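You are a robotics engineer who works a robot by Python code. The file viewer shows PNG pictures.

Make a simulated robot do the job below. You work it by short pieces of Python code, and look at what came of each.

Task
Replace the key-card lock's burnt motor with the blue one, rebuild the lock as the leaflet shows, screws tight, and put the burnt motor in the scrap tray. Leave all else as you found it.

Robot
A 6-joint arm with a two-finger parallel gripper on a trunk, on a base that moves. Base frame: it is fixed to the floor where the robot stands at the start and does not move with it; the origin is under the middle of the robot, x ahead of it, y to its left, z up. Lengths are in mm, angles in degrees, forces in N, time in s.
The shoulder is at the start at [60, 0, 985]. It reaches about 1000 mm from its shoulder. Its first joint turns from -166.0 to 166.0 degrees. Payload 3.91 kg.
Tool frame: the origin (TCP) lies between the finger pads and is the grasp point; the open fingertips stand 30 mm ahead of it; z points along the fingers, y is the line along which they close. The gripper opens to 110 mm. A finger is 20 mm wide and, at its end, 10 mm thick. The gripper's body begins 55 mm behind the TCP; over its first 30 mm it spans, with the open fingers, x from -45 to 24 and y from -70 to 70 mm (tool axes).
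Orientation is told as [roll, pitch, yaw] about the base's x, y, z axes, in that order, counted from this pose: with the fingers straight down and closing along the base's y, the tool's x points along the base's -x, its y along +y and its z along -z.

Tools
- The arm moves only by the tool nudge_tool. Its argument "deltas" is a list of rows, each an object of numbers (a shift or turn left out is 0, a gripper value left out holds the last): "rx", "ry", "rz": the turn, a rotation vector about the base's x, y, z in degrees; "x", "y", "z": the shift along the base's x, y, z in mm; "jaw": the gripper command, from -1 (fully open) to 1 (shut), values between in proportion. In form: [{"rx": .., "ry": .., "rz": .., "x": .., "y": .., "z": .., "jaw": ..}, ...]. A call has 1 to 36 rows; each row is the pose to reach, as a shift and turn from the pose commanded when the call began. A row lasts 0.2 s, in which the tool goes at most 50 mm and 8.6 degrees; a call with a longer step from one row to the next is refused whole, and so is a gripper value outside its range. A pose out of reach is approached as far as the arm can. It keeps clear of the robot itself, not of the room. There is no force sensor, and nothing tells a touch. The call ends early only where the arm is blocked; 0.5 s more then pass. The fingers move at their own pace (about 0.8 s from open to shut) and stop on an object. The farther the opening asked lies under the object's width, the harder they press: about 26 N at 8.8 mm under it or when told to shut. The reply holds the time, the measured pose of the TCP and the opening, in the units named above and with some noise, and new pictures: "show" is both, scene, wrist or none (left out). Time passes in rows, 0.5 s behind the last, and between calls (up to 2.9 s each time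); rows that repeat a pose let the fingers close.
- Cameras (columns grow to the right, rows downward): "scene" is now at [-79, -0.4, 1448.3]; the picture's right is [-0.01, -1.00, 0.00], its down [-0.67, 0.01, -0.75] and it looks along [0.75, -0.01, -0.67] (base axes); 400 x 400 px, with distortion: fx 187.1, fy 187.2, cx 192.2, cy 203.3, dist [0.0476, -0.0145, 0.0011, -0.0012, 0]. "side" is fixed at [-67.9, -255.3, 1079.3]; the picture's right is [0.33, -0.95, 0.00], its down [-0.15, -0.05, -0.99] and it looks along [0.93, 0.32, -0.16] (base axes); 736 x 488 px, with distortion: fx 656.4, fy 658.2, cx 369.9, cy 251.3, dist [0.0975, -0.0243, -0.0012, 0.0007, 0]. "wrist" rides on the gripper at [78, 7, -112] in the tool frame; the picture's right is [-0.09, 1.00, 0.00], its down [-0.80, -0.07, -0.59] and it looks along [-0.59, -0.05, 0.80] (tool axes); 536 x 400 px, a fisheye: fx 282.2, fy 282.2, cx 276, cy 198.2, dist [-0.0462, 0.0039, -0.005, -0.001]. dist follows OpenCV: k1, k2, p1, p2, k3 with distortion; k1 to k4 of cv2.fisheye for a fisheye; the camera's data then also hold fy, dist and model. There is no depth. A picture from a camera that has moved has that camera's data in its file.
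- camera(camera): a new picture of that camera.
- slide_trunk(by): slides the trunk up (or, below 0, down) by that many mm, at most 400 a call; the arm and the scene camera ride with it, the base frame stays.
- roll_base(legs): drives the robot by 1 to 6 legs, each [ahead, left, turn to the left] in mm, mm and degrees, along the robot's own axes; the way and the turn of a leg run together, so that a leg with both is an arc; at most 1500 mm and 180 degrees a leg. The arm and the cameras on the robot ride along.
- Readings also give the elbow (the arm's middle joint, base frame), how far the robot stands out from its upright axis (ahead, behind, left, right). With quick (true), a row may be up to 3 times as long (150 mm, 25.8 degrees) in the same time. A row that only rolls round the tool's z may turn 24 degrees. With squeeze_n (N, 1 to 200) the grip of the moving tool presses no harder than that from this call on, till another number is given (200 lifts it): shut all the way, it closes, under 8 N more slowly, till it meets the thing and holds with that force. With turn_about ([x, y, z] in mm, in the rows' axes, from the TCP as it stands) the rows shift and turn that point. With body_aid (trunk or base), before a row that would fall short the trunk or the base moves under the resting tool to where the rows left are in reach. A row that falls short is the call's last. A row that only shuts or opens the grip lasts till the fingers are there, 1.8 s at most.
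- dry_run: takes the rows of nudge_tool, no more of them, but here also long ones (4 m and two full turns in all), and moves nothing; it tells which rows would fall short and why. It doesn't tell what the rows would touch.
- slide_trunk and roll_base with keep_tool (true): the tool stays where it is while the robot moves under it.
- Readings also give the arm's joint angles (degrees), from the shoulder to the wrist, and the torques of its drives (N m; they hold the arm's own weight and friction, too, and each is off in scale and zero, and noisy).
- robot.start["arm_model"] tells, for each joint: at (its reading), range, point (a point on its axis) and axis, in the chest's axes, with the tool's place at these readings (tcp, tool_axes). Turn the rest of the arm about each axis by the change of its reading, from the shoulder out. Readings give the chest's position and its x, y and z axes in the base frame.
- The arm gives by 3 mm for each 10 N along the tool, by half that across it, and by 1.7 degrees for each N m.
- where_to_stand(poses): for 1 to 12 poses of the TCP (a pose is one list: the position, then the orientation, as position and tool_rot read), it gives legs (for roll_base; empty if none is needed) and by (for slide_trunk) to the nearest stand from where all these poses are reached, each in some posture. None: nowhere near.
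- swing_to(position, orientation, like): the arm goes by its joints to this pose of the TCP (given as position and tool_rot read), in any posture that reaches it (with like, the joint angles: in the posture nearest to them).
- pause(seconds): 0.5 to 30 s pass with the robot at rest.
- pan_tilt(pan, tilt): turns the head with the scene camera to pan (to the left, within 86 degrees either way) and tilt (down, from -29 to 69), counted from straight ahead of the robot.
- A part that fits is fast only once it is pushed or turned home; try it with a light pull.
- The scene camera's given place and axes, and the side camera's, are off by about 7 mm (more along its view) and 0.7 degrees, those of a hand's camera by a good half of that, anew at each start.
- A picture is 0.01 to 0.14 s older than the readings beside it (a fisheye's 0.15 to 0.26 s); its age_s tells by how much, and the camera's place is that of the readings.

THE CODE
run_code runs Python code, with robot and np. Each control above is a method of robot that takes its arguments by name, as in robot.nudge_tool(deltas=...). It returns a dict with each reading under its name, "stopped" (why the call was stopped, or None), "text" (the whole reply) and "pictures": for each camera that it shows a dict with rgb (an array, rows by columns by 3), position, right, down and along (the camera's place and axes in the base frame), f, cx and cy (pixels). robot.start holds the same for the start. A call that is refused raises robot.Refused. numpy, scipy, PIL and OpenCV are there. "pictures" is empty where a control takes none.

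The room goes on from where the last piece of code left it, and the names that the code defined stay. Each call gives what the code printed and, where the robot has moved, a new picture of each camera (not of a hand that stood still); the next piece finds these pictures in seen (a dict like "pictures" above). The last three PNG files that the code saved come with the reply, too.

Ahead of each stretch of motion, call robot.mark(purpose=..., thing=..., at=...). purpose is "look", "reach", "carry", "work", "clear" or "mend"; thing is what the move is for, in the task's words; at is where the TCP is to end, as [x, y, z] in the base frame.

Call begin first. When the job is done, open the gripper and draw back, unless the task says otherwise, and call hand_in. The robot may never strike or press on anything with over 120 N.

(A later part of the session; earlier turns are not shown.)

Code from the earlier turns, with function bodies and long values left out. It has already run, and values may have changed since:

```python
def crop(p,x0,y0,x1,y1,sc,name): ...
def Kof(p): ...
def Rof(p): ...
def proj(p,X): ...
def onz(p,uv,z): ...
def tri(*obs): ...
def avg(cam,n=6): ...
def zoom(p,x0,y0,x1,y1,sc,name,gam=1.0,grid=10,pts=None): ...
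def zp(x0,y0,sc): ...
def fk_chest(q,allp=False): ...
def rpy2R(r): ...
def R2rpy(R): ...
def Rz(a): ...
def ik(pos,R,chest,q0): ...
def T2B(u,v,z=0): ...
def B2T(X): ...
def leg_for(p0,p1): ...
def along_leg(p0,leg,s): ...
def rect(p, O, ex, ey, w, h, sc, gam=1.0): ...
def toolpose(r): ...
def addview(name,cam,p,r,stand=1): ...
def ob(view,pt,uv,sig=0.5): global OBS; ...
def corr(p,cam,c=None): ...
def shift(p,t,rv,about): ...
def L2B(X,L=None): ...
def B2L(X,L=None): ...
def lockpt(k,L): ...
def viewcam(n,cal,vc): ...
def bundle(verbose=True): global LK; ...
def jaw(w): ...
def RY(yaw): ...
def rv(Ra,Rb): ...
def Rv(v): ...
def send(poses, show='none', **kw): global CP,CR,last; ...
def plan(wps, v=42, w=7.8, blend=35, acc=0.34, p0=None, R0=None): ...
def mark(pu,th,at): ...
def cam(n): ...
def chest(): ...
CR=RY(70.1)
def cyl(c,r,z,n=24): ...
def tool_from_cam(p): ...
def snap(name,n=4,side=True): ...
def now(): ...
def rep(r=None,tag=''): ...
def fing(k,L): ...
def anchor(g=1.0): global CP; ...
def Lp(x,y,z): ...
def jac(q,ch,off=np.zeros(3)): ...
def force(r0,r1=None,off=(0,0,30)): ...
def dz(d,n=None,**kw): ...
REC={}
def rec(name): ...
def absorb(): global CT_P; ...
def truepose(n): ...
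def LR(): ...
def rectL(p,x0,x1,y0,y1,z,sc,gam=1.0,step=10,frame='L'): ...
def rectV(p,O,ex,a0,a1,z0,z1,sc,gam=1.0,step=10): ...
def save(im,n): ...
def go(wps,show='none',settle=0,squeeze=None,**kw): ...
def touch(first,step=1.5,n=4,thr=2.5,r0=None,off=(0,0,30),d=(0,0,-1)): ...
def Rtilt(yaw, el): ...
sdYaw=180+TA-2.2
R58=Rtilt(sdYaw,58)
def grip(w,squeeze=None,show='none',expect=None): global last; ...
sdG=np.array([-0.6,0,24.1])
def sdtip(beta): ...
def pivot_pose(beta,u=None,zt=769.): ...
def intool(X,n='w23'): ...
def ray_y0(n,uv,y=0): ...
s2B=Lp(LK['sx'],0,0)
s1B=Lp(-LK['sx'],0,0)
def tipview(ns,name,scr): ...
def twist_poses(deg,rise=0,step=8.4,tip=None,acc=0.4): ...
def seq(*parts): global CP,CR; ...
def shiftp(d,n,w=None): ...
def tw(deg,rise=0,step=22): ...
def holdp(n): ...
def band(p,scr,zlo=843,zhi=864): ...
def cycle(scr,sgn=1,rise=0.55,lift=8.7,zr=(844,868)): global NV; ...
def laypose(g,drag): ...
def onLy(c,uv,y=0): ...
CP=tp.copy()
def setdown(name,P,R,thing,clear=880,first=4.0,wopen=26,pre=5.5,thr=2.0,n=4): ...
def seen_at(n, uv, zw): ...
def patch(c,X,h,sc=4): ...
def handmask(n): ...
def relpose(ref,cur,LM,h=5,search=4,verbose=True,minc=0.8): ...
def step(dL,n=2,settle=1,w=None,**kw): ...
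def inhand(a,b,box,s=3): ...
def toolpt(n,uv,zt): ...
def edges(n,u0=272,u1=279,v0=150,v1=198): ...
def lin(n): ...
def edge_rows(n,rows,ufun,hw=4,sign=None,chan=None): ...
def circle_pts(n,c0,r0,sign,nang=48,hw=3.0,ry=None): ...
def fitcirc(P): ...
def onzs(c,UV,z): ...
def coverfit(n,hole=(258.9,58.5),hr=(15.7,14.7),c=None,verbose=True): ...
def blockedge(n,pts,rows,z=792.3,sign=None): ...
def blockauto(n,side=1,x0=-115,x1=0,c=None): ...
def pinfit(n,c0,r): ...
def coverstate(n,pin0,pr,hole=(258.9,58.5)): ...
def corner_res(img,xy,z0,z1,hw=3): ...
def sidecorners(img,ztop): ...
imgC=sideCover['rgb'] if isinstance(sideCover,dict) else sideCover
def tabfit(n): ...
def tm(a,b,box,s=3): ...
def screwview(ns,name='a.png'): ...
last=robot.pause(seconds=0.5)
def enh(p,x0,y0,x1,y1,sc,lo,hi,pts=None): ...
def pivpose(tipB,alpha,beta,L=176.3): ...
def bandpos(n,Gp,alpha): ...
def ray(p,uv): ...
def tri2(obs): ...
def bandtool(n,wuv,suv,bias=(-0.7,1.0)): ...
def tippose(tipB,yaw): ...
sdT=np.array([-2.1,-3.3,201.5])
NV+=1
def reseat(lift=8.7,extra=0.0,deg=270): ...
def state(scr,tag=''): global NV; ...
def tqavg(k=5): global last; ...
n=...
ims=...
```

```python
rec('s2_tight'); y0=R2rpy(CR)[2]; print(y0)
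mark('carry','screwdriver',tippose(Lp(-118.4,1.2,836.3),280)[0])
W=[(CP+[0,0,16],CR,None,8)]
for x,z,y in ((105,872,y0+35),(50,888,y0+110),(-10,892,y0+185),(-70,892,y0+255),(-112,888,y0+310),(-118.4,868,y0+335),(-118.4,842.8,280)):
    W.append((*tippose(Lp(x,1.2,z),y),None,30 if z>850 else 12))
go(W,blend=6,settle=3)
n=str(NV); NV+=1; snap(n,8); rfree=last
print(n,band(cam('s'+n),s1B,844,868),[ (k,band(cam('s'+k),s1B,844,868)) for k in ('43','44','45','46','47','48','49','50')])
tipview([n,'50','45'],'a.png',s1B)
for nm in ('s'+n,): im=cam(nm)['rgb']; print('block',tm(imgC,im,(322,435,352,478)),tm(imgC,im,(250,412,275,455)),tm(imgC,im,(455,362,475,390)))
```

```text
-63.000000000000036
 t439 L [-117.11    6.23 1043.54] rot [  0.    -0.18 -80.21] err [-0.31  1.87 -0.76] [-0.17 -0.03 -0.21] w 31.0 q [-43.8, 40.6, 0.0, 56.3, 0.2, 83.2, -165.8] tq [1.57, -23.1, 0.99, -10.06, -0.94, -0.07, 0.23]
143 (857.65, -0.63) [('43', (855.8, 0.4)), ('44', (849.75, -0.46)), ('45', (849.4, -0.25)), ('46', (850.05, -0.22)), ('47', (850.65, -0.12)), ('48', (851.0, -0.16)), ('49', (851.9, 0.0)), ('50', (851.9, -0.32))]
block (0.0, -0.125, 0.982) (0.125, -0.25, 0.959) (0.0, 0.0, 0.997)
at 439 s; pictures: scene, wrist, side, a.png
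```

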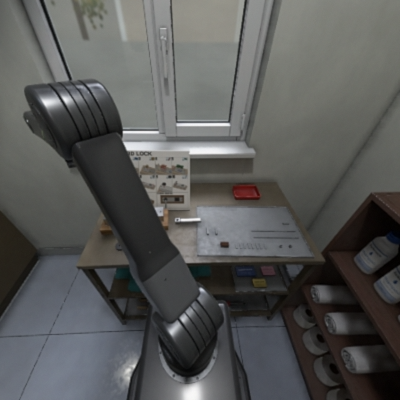

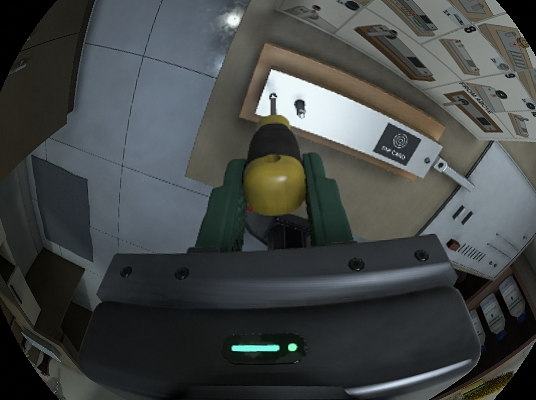

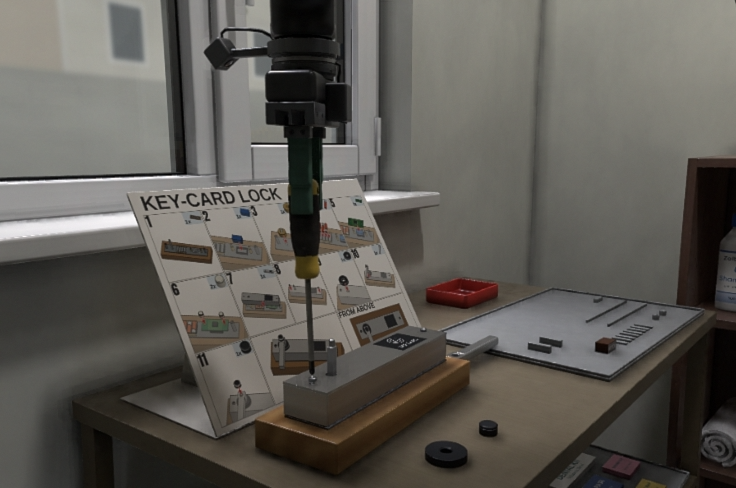

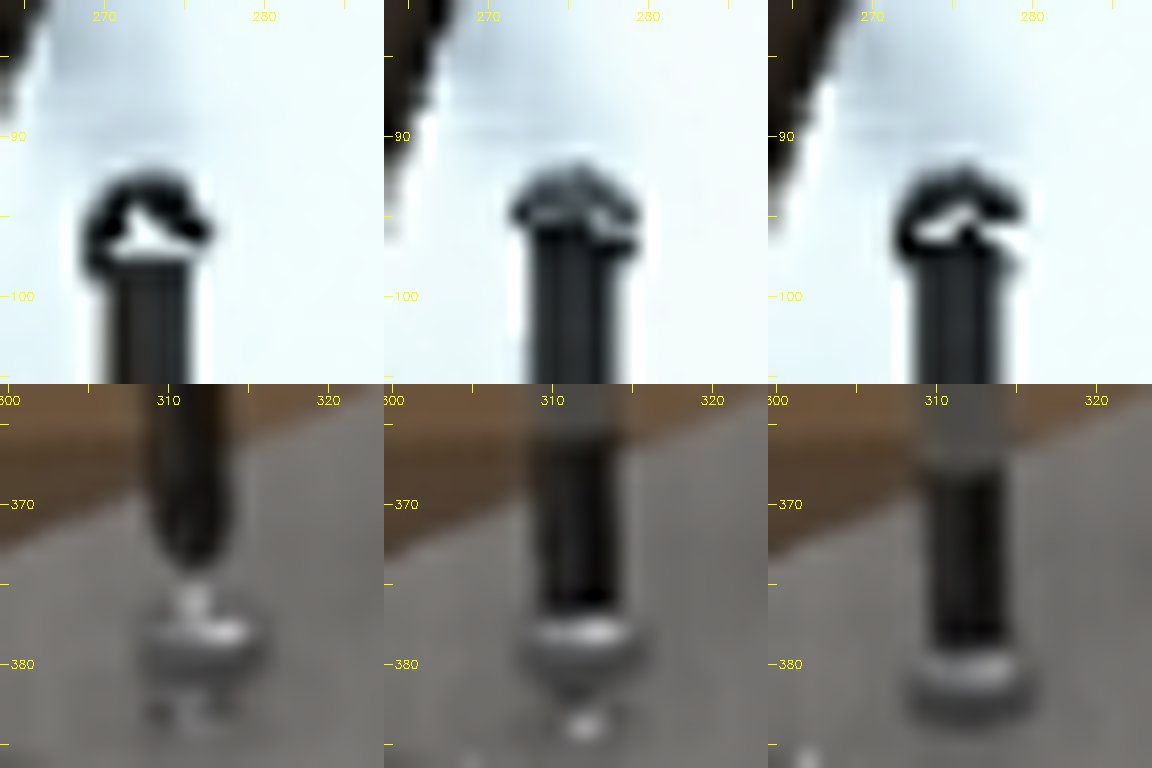

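```python
mark('reach','screw',CP+LR()@[0.35,-0.8,-6.5])
send(seq(shiftp(LR()@[0.35,-0.8,-1.0],1),shiftp([0,0,-5.5],2),holdp(2))); n,b,F=state(s1B,'in'); print(B2L(CP+CR@sdT))
tipview([n,'50'],'a.png',s1B)
if b[0]<853.2 and abs(b[1]+0.3)<0.6:
    mark('work','screw',CP+[0,0,-3])
    send(seq(shiftp([0,0,-2.4],1),tw(-270,-0.55,22))); n2,b,F=state(s1B,'270')
    tipview([n,n2,'50'],'a.png',s1B)
```

```text
in 144 (852.3, 0.23) F [-0.53  0.33  3.62] tq7 0.19 w 31.0 J7 -165.8 yaw err -0.35
[-118.05    0.4   836.3 ]
270 145 (851.55, 0.06) F [-0.67  0.5   7.65] tq7 0.19 w 31.0 J7 104.4 yaw err -0.01
at 444 s; pictures: scene, wrist, side, a.png
```

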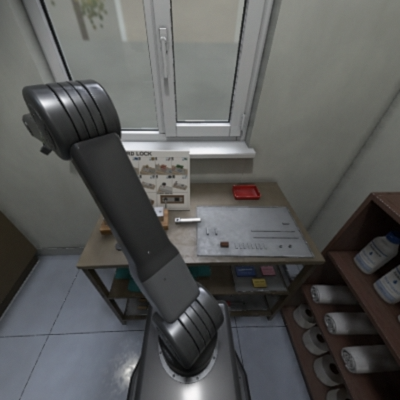

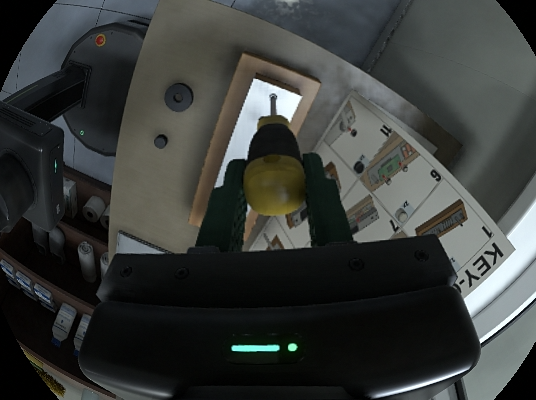

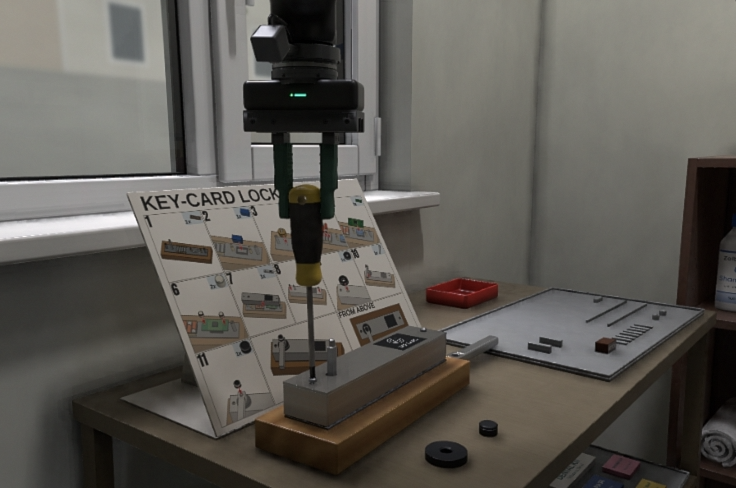

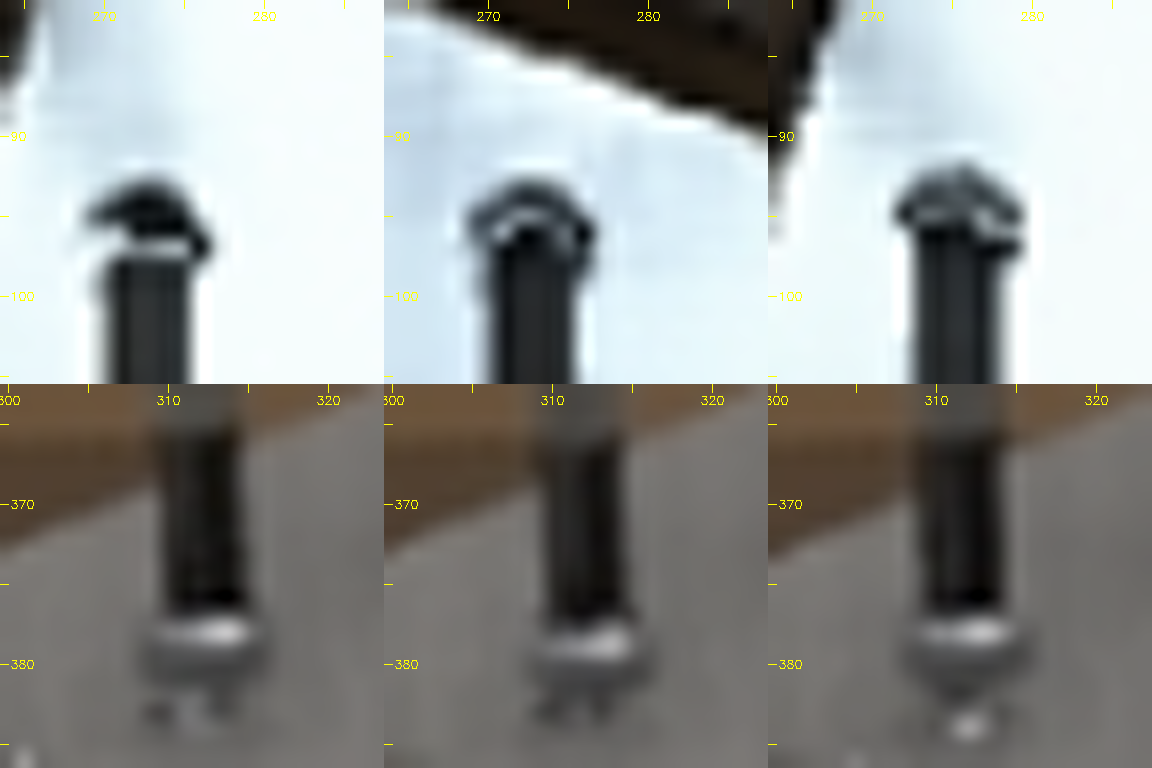

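```python
ns=[]
for i in range(4):
    n,b,F=cycle(s1B,-1,-0.55); ns.append(n)
    if not(3<F[2]<14) or abs(b[1])>0.7 or abs(last['joint torques'][6]-0.2)>0.2: break
tipview(ns+['44'],'a.png',s1B)
```

```text
down 146 (850.75, -0.12) F [-0.75  0.24  6.81] tq7 0.23 w 31.0
 down 147 (850.15, -0.05) F [-0.51  0.52  7.36] tq7 0.17 w 31.0
 down 148 (849.45, -0.15) F [-1.64  0.07  7.58] tq7 0.1 w 31.0
 down 149 (848.75, -0.16) F [-0.26  0.13  6.94] tq7 0.24 w 31.0
at 473 s; pictures: scene, wrist, side, a.png
```

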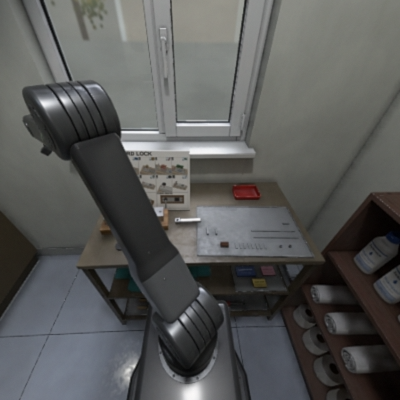

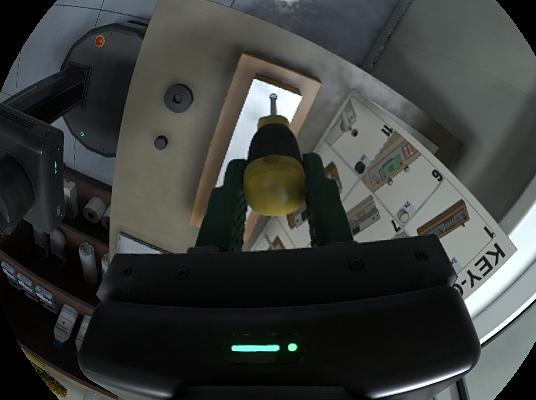

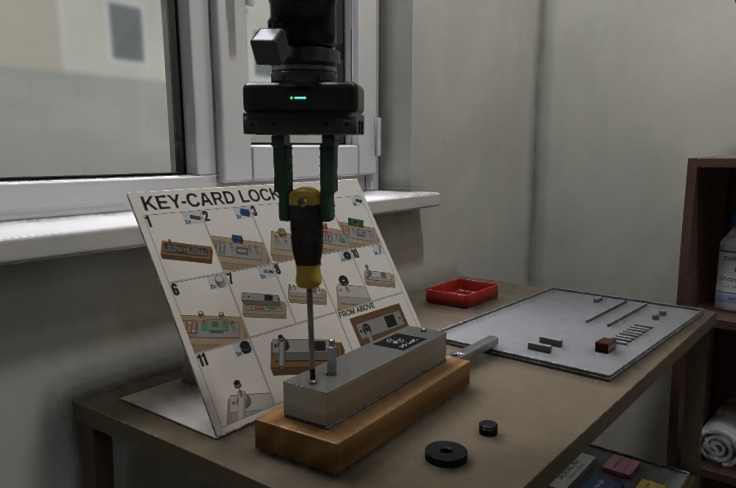

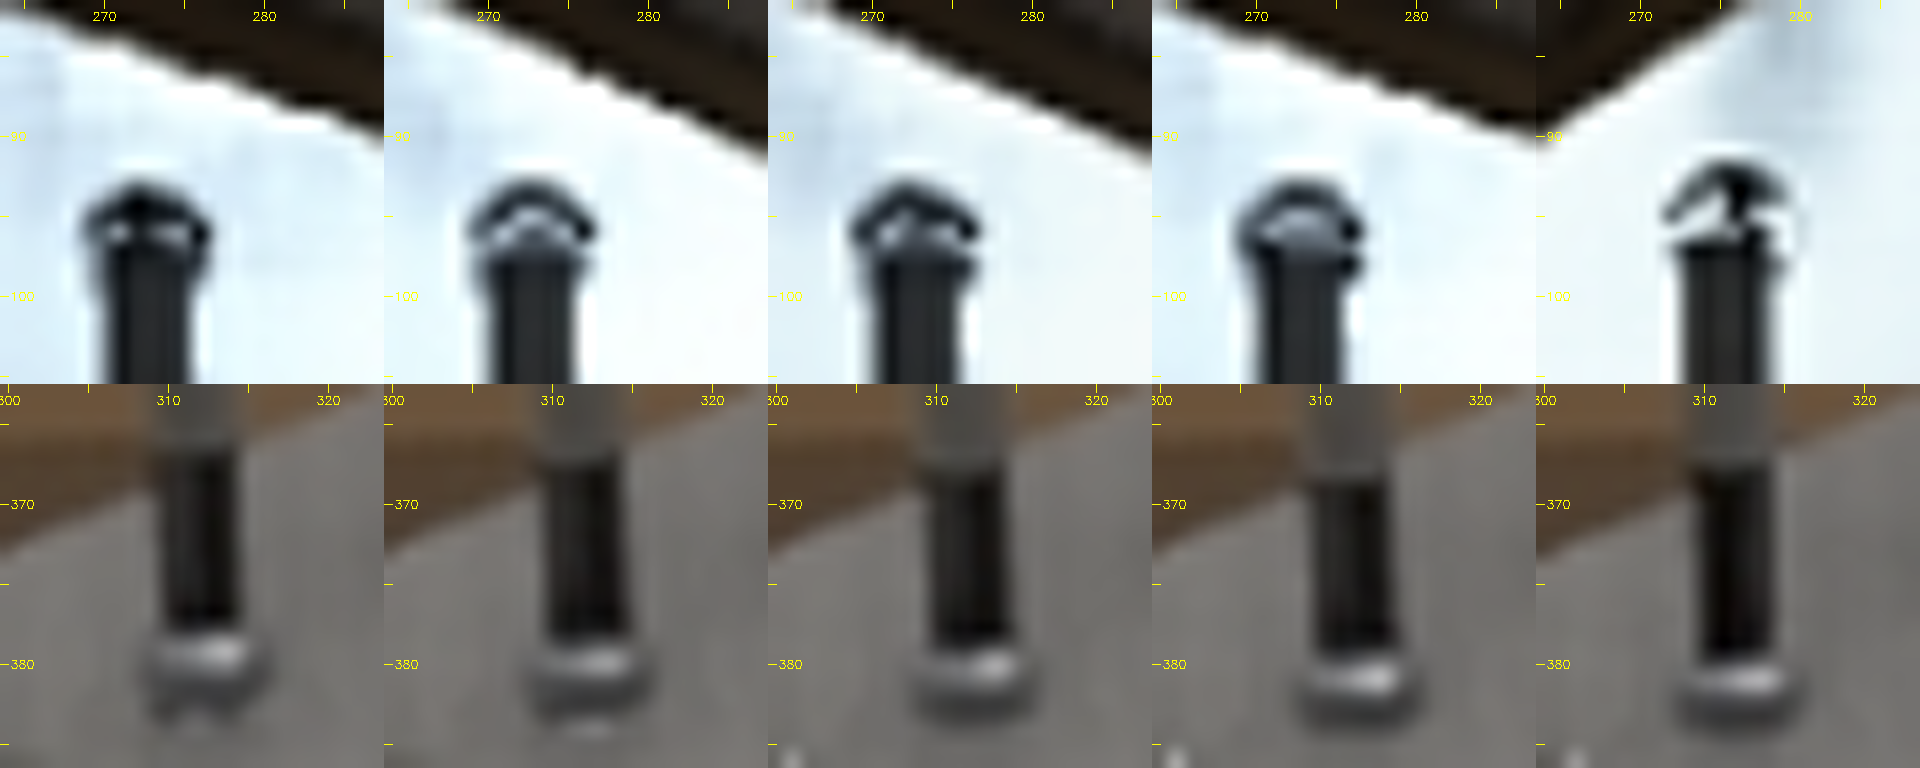

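```python
send(seq(*reseat(extra=3.2),tw(-130,-0.1,20))); n,b,F=state(s1B,'130'); tot=130
while tot<=295 and last['joint torques'][6]<0.6:
    s_=45 if last['joint torques'][6]<0.4 else 30
    if tot+s_>328: break
    send(seq(tw(-s_,0,15))); tot+=s_; n,b,F=state(s1B,str(tot))
tipview([n,'44'],'a.png',s1B)
```

```text
130 150 (848.85, 0.21) F [ 0.05 -0.86 13.74] tq7 0.12 w 31.0 J7 -35.4 yaw err -0.06
175 151 (848.5, 0.26) F [-0.17 -0.42 13.21] tq7 0.25 w 31.0 J7 9.2 yaw err 0.36
220 152 (848.5, -0.09) F [-0.41 -0.07 10.34] tq7 0.37 w 31.0 J7 54.1 yaw err 0.41
265 153 (848.4, -0.19) F [-0.41 -0.3  11.  ] tq7 0.55 w 31.0 J7 98.5 yaw err 0.83
295 154 (848.45, -0.08) F [-0.02 -0.42 12.55] tq7 0.57 w 31.0 J7 128.6 yaw err 0.60
325 155 (848.5, -0.41) F [-0.26 -0.43 11.73] tq7 0.67 w 31.0 J7 158.0 yaw err 0.48
at 484 s; pictures: scene, wrist, side, a.png
```

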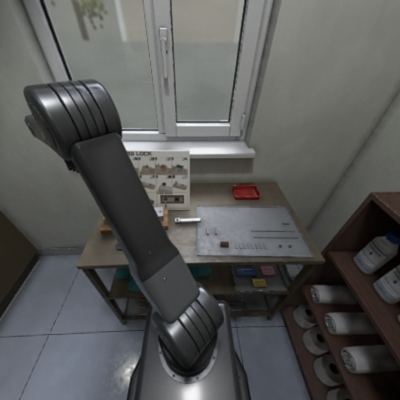

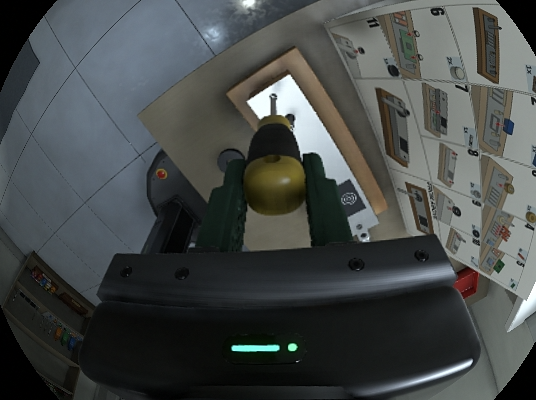

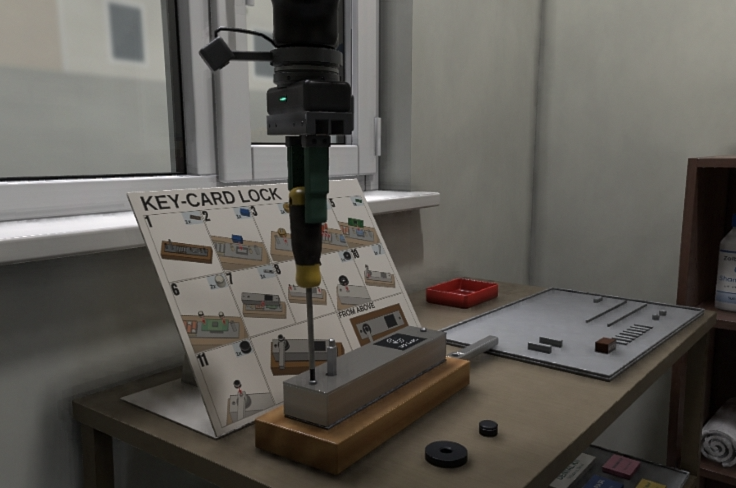

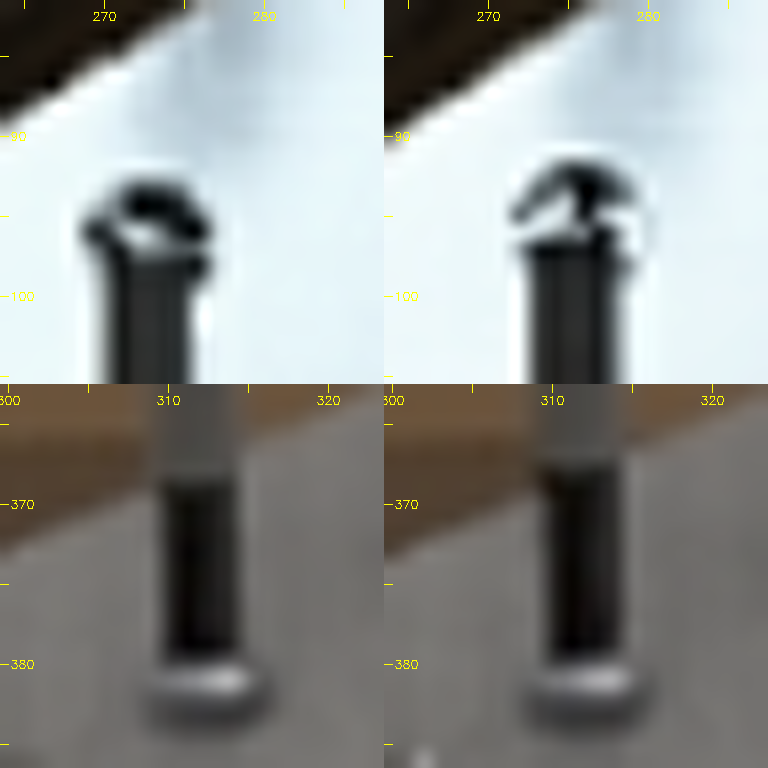

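```python
rec('s1_tight'); y0=R2rpy(CR)[2]; print(y0)
def tipposeR(tipB,R): return np.array(tipB)-R@sdT,R
Ls=177.4
Pl=laypose(58,13)+[0,0,9]
mark('carry','screwdriver',REC['sd_down']['CP'])
W=[(CP+[0,0,18],CR,None,9),(*tippose(Lp(-118,-3,886),y0+15),None,22),(*tippose(Lp(-60,-25,894),y0+50),None,40),(*tippose(T2B(350,150,885),y0+130),None,45),
   (*tipposeR(T2B(620,128,865),Rtilt(150,82)),None,45),(*tipposeR(T2B(870,120,825),Rtilt(sdYaw,63)),None,45),(Pl+[0,0,14],R58,None,25),(Pl,R58,None,10)]
go(W,blend=14,settle=3)
n=str(NV); NV+=1; snap(n,6); rfree=last; print(n,B2T(CP),B2T(CP+CR@sdT))
save(np.hstack([cam('w'+n)['rgb'],cam('w51')['rgb']]),'a.png')
screwview([(n,832.3)],'b.png')
```

```text
-45.00000000000003
 t494 L [ 634.39 -126.78  943.59] rot [  0.42  31.9  158.77] err [-0.63  0.55 -1.61] [-0.29  0.22 -0.05] w 31.0 q [29.7, 37.4, 0.0, 92.9, -43.9, 42.5, -86.9] tq [2.04, -20.57, 1.21, -7.64, -0.97, -0.02, 0.18]
156 [835.57 118.16 945.2 ] [940.62 117.43 773.21]
at 494 s; pictures: scene, wrist, side, a.png, b.png
```

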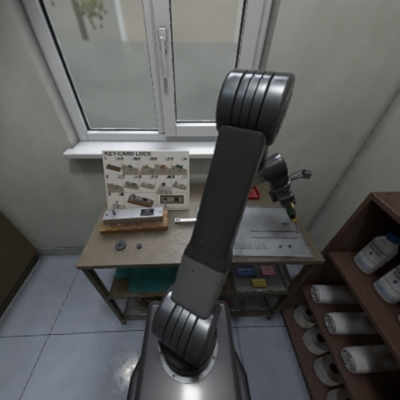

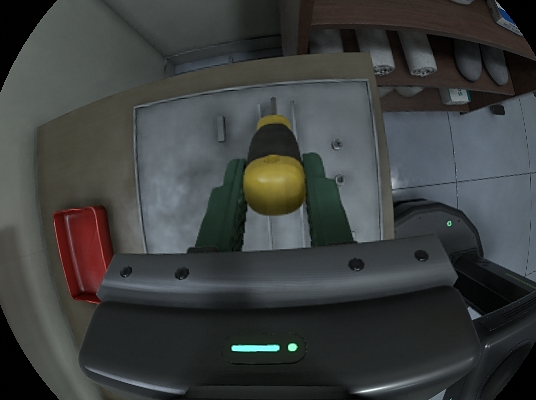

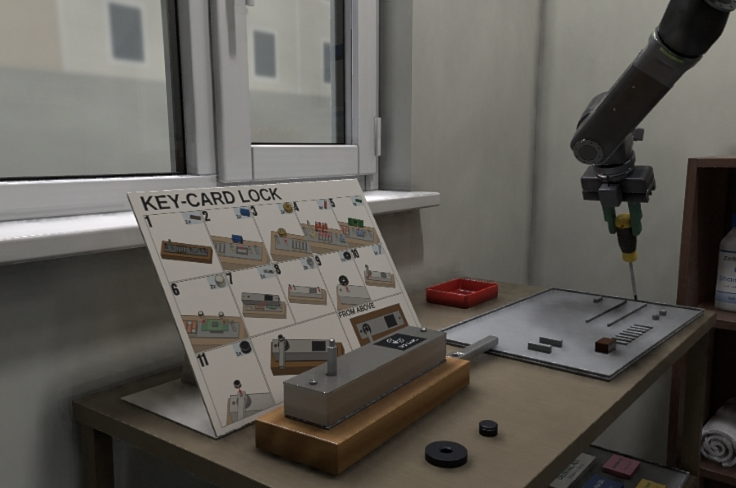

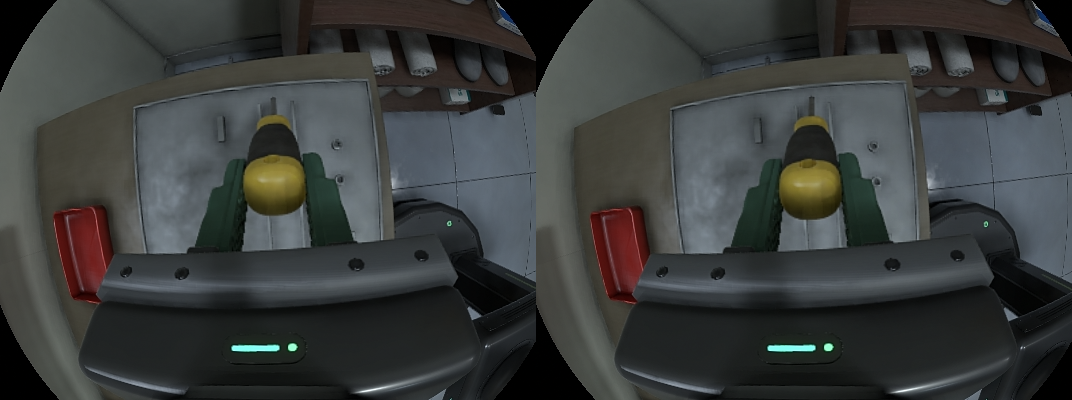

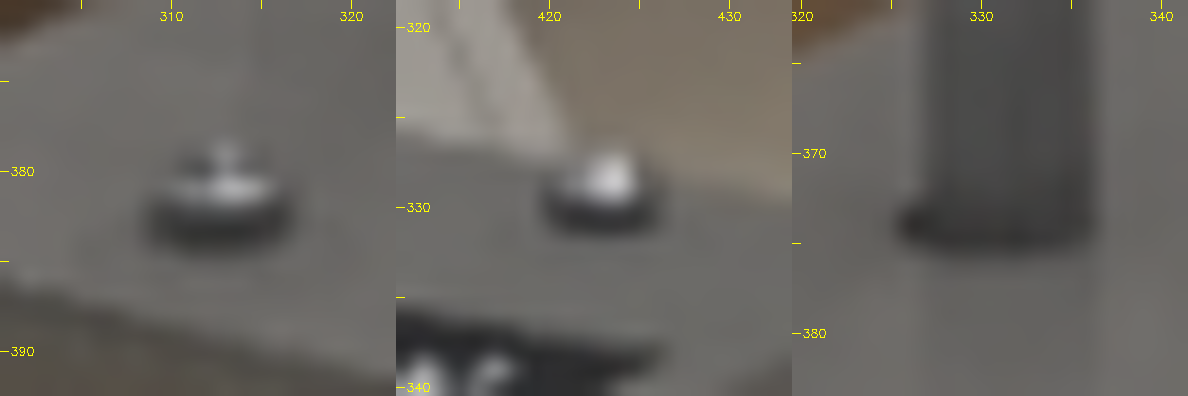

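```python
mark('carry','screwdriver',REC['sd_down']['CP'])
rows=[(laypose(58,13)+[0,0,4],R58,None),(laypose(58,13)+[0,0,0.5],R58,None)]
gs=[56.5,53.5,49.5,45,40,35,30,25,20.5,16.5,13,10.5,9]
for g in gs: rows.append((laypose(g,13*(g-5)/53+1.0*(58-g)/53),R58,None))
send(rows+[rows[-1]]*3,squeeze_n=8); rep(); print('F',force(rfree,off=(100,0,100)),B2T(CP))
n=str(NV); NV+=1; snap(n,6); print(n)
save(np.hstack([cam('w'+n)['rgb'],cam('w52')['rgb']]),'a.png')
A=zoom(cam('s'+n),560,270,680,345,7,'b.png',0.8); B=zoom(cam('s52'),560,270,680,345,7,'b.png',0.8); save(np.hstack([A,B]),'b.png')
```

```text
t497 L [ 542.19 -116.35  814.89] rot [ -0.1   32.3  158.68] err [-0.86  1.29  1.39] [-0.03 -0.31  0.13] w 31.4 q [22.4, 47.9, 0.0, 107.2, -70.1, 32.0, -47.5] tq [2.18, -20.36, 1.2, -3.82, -0.13, 0.16, 0.14]
F [ 5.03  1.4  -0.1 ] [743.34 121.71 813.51]
157
at 497 s; pictures: scene, wrist, side, a.png, b.png
```

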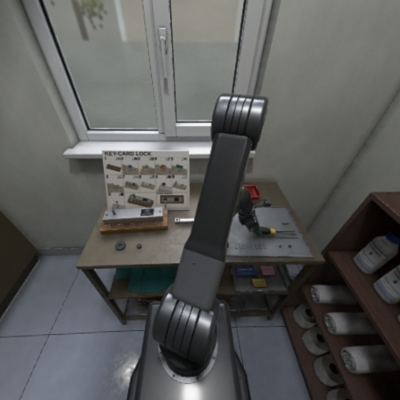

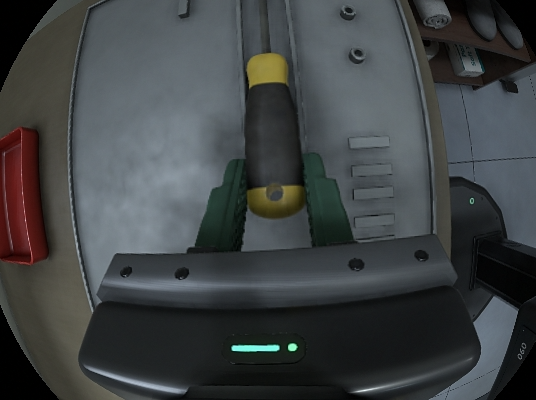

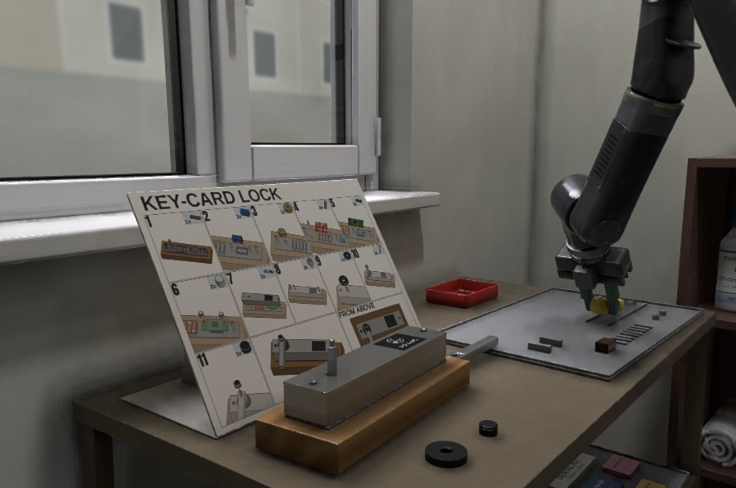

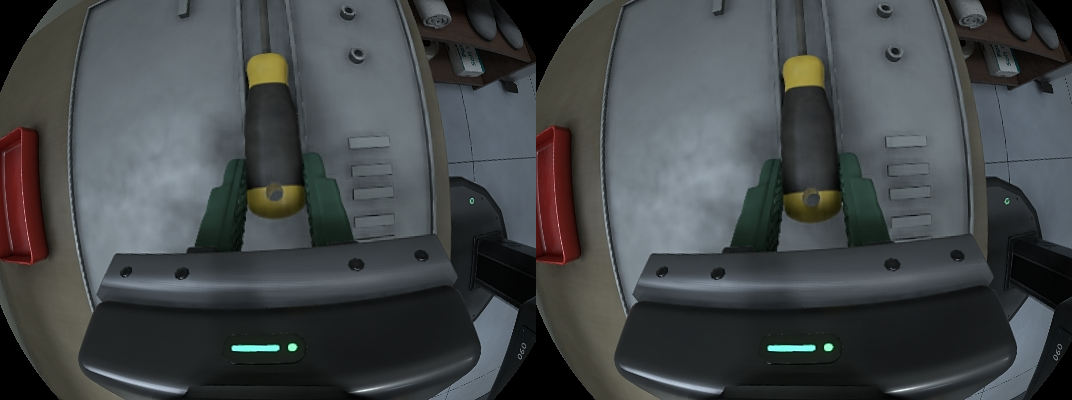

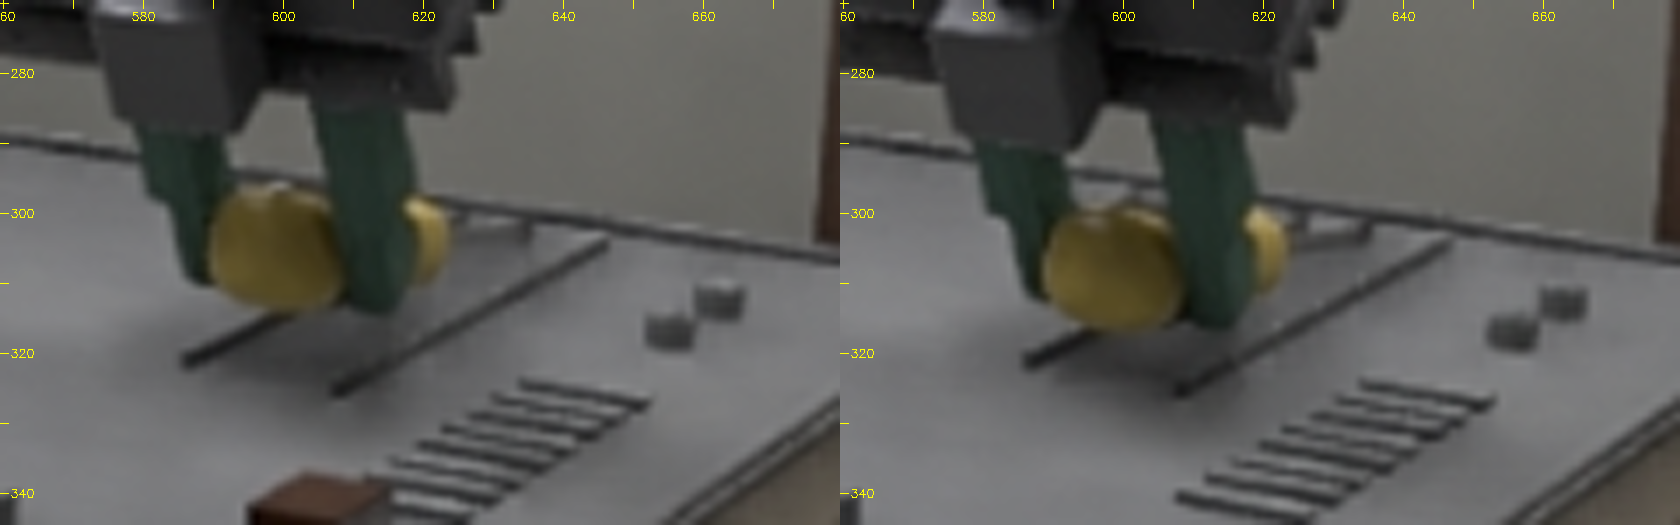

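```python
Pd=REC['sd_down']['CP'].copy(); Pd[2]=801.6
r1=last
send([(CP+(Pd-CP)*f,R58,None) for f in (0.4,0.75,0.93,1,1)]); rep(); print('F',force(r1,off=sdG))
mark('clear','screwdriver',CP-R58[:,2]*60)
grip(46,200)
Rr=REC['rose_down']; P=Rr['CP'].copy(); P[2]=812
mark('reach','rose',np.r_[P[:2],791.5])
go([(CP-R58[:,2]*50,R58,None,16),(T2B(600,112,885),Rtilt(160,72),56,45),(Lp(60,-125,880),Rr['CR'],56,48),(P+[0,0,35],Rr['CR'],56,35),(P,Rr['CR'],56,15)],blend=22,settle=3)
n=str(NV); NV+=1; snap(n,6); print(n)
A=zoom(cam('w'+n),200,90,350,240,5,'a.png',0.7); B=zoom(cam('w17'),200,90,350,240,5,'a.png',0.7); C=zoom(cam('w16'),200,90,350,240,5,'a.png',0.7); save(np.hstack([A,B,C]),'a.png')
zoom(cam('s'+n),560,270,680,345,7,'b.png',0.8)
```

```text
t498 L [ 542.48 -117.13  803.17] rot [  0.02  32.41 158.66] err [ 0.41 -0.01  1.57] [-0.17 -0.38  0.05] w 31.4 q [22.7, 49.3, 0.0, 107.4, -72.8, 31.4, -44.6] tq [1.33, -19.8, 1.07, -4.07, -0.12, 0.23, 0.23]
F [ 0.38 -0.47  0.44]
 t499 L [ 541.91 -116.11  802.69] rot [ -0.12  32.33 158.66] err [0.12 1.12 1.09] [-0.03 -0.35  0.12] w 46.6 q [22.6, 49.4, 0.0, 107.2, -72.5, 31.4, -44.9] tq [2.2, -19.69, 1.11, -3.52, -0.23, 0.27, 0.13]
 t505 L [ -54.67 -125.1   811.71] rot [ -0.02   0.22 164.68] err [ 0.03 -0.23 -0.29] [-0.04 -0.22 -0.16] w 55.5 q [-48.4, 43.9, 0.0, 97.2, -0.2, 39.0, -46.1] tq [2.09, -19.15, 0.84, -4.79, -0.5, -0.13, 0.16]
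158
at 505 s; pictures: scene, wrist, side, b.png
```

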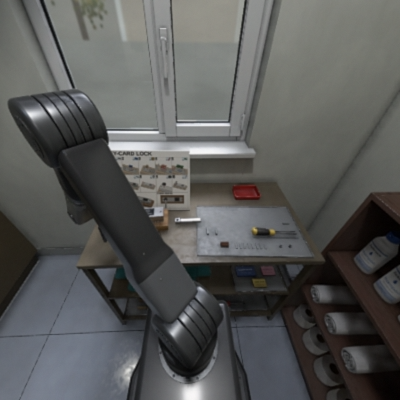

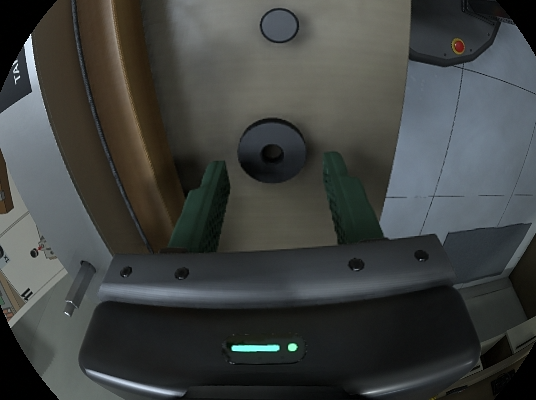

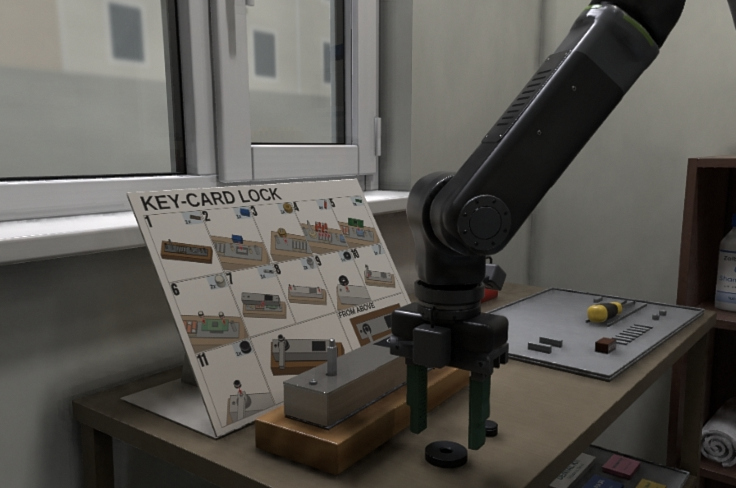

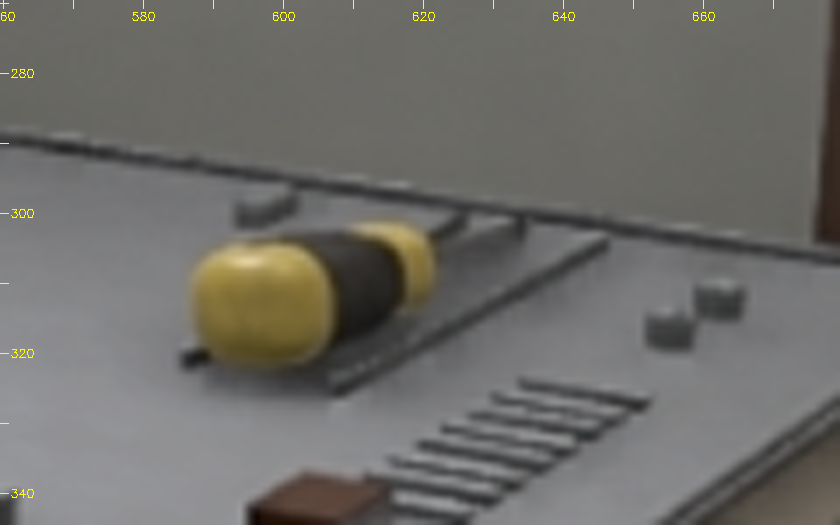

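```python
def ringfit(n,c0,rx,ry,z,sign=1,arc=None):
    H=circle_pts(n,c0,rx,sign,ry=ry,nang=60,hw=3)
    if arc is not None:
        a=np.arange(60)*6; H=H[(a>=arc[0])&(a<=arc[1])]
    H=H[H[:,2]>0.25*np.median(H[:,2])]; return fitcirc(onzs(cam(n),H,z)),H
(rf,e),H=ringfit('w158',(272,152.5),34,30,767.8,1,(0,180)); p,R=truepose('w158'); print(rf,e,B2L(p),B2L(CP))
A=zoom(cam('w158'),225,105,325,205,7,'a.png',0.6,pts=H[:,:2]); B=zoom(cam('w17'),225,115,325,215,7,'a.png',0.6); C=zoom(cam('w16'),225,115,325,215,7,'a.png',0.6); save(np.hstack([A,B,C]),'a.png')
```

```text
[ -50.64 -123.49   21.98] 0.1364166298813364 [ -54.67 -125.1   811.71] [ -54.76 -124.88  812.  ]
at 505 s; pictures: none, as the robot has not moved
```

```python
A=zoom(cam('w158'),225,105,325,205,6,'a.png',0.6,pts=H[:,:2]); B=zoom(cam('w17'),225,115,325,215,6,'a.png',0.6); C=zoom(cam('w16'),225,115,325,215,6,'a.png',0.6); save(np.hstack([A,B,C]),'a.png')
for n in('w16','w17'): print(n,B2L(truepose(n)[0]))
```

```text
w16 [-84.71   0.46 865.98]
w17 [ -54.38 -123.85  791.69]
at 505 s; pictures: a.png
```

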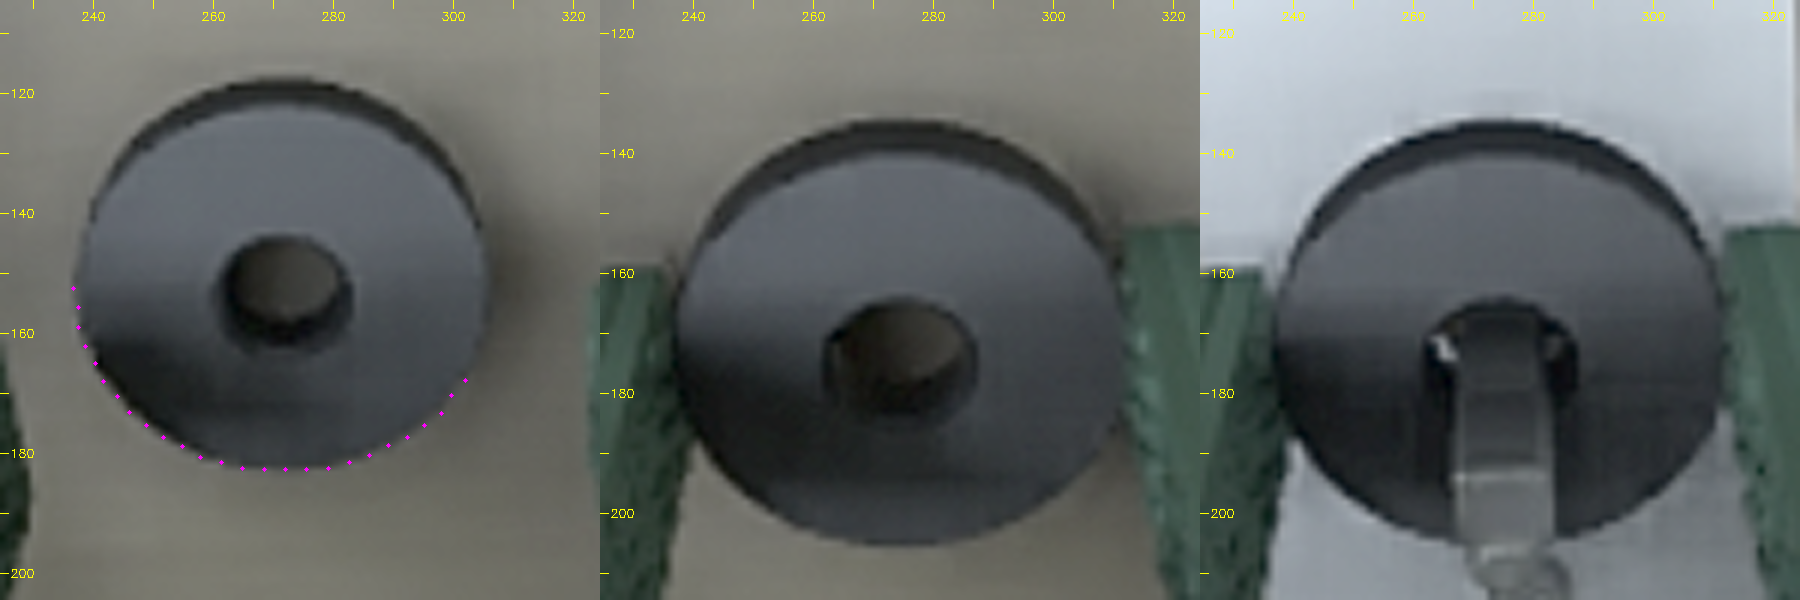

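```python
(r17,e),H=ringfit('w17',(274.5,172),37.5,33.5,767.8,1,(35,145)); p17,_=truepose('w17'); o17=r17[:2]-B2L(p17)[:2]; print(r17,e,o17)
o=rf[:2]-B2L(truepose('w158')[0])[:2]; print(o)
P=CP+LR()@np.r_[o*0.95,0]; P[2]=791.3
mark('reach','rose',P)
go([(np.r_[P[:2],802],CR,None,10),(P,CR,None,6)],blend=3,settle=1)
r_pre=last
grip(0,200,expect=43); rec('rose_pick'); print('F',force(r_pre))
if abs(last['width']-43)<1.5:
    S=REC['rose_seat']
    mark('carry','rose',S['CP'])
    go([(CP+[0,0,14],CR,None,12),(Lp(-58,-118,905),CR,None,32),(Lp(-82,-20,925),S['CR'],None,32),(Lp(-84.8,0,918),S['CR'],None,14),(Lp(-84.8,0,907.5),S['CR'],None,8)],blend=16,settle=3)
    n=str(NV); NV+=1; snap(n,8); print(n)
    A=zoom(cam('w'+n),225,115,325,215,8,'a.png',0.6); B=zoom(cam('s'+n),295,300,375,400,8,'a.png',0.8); save(np.hstack([A,B]),'a.png')
```

```text
[ -54.16 -123.91   22.1 ] 0.09583605229389822 [ 0.22 -0.06]
[4.03 1.61]
 t506 L [ -50.25 -122.26  789.95] rot [  0.05   0.18 164.85] err [ 0.95  0.87 -1.35] [-0.09 -0.16  0.02] w 55.5 q [-47.7, 46.5, 0.0, 97.4, -0.2, 36.2, -46.8] tq [2.11, -20.25, 0.89, -4.71, -0.56, -0.04, 0.19]
 t508 L [ -50.86 -121.95  791.4 ] rot [  0.06  -0.08 164.88] err [0.44 1.33 0.1 ] [-0.04  0.09  0.05] w 42.8 q [-47.7, 46.3, 0.0, 97.4, 0.1, 36.2, -47.2] tq [1.5, -19.19, 0.86, -4.29, -0.42, 0.05, 0.2]
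F [0.79 0.65 2.1 ]
 t511 L [-84.08   1.61 907.06] rot [  0.23  -0.07 164.75] err [ 1.12  1.36 -0.44] [-0.2   0.13 -0.08] w 42.8 q [-41.6, 45.6, 0.0, 71.1, 0.2, 63.2, -53.2] tq [1.9, -23.93, 0.93, -8.14, -0.87, 0.0, 0.17]
159
at 511 s; pictures: scene, wrist, side, a.png
```

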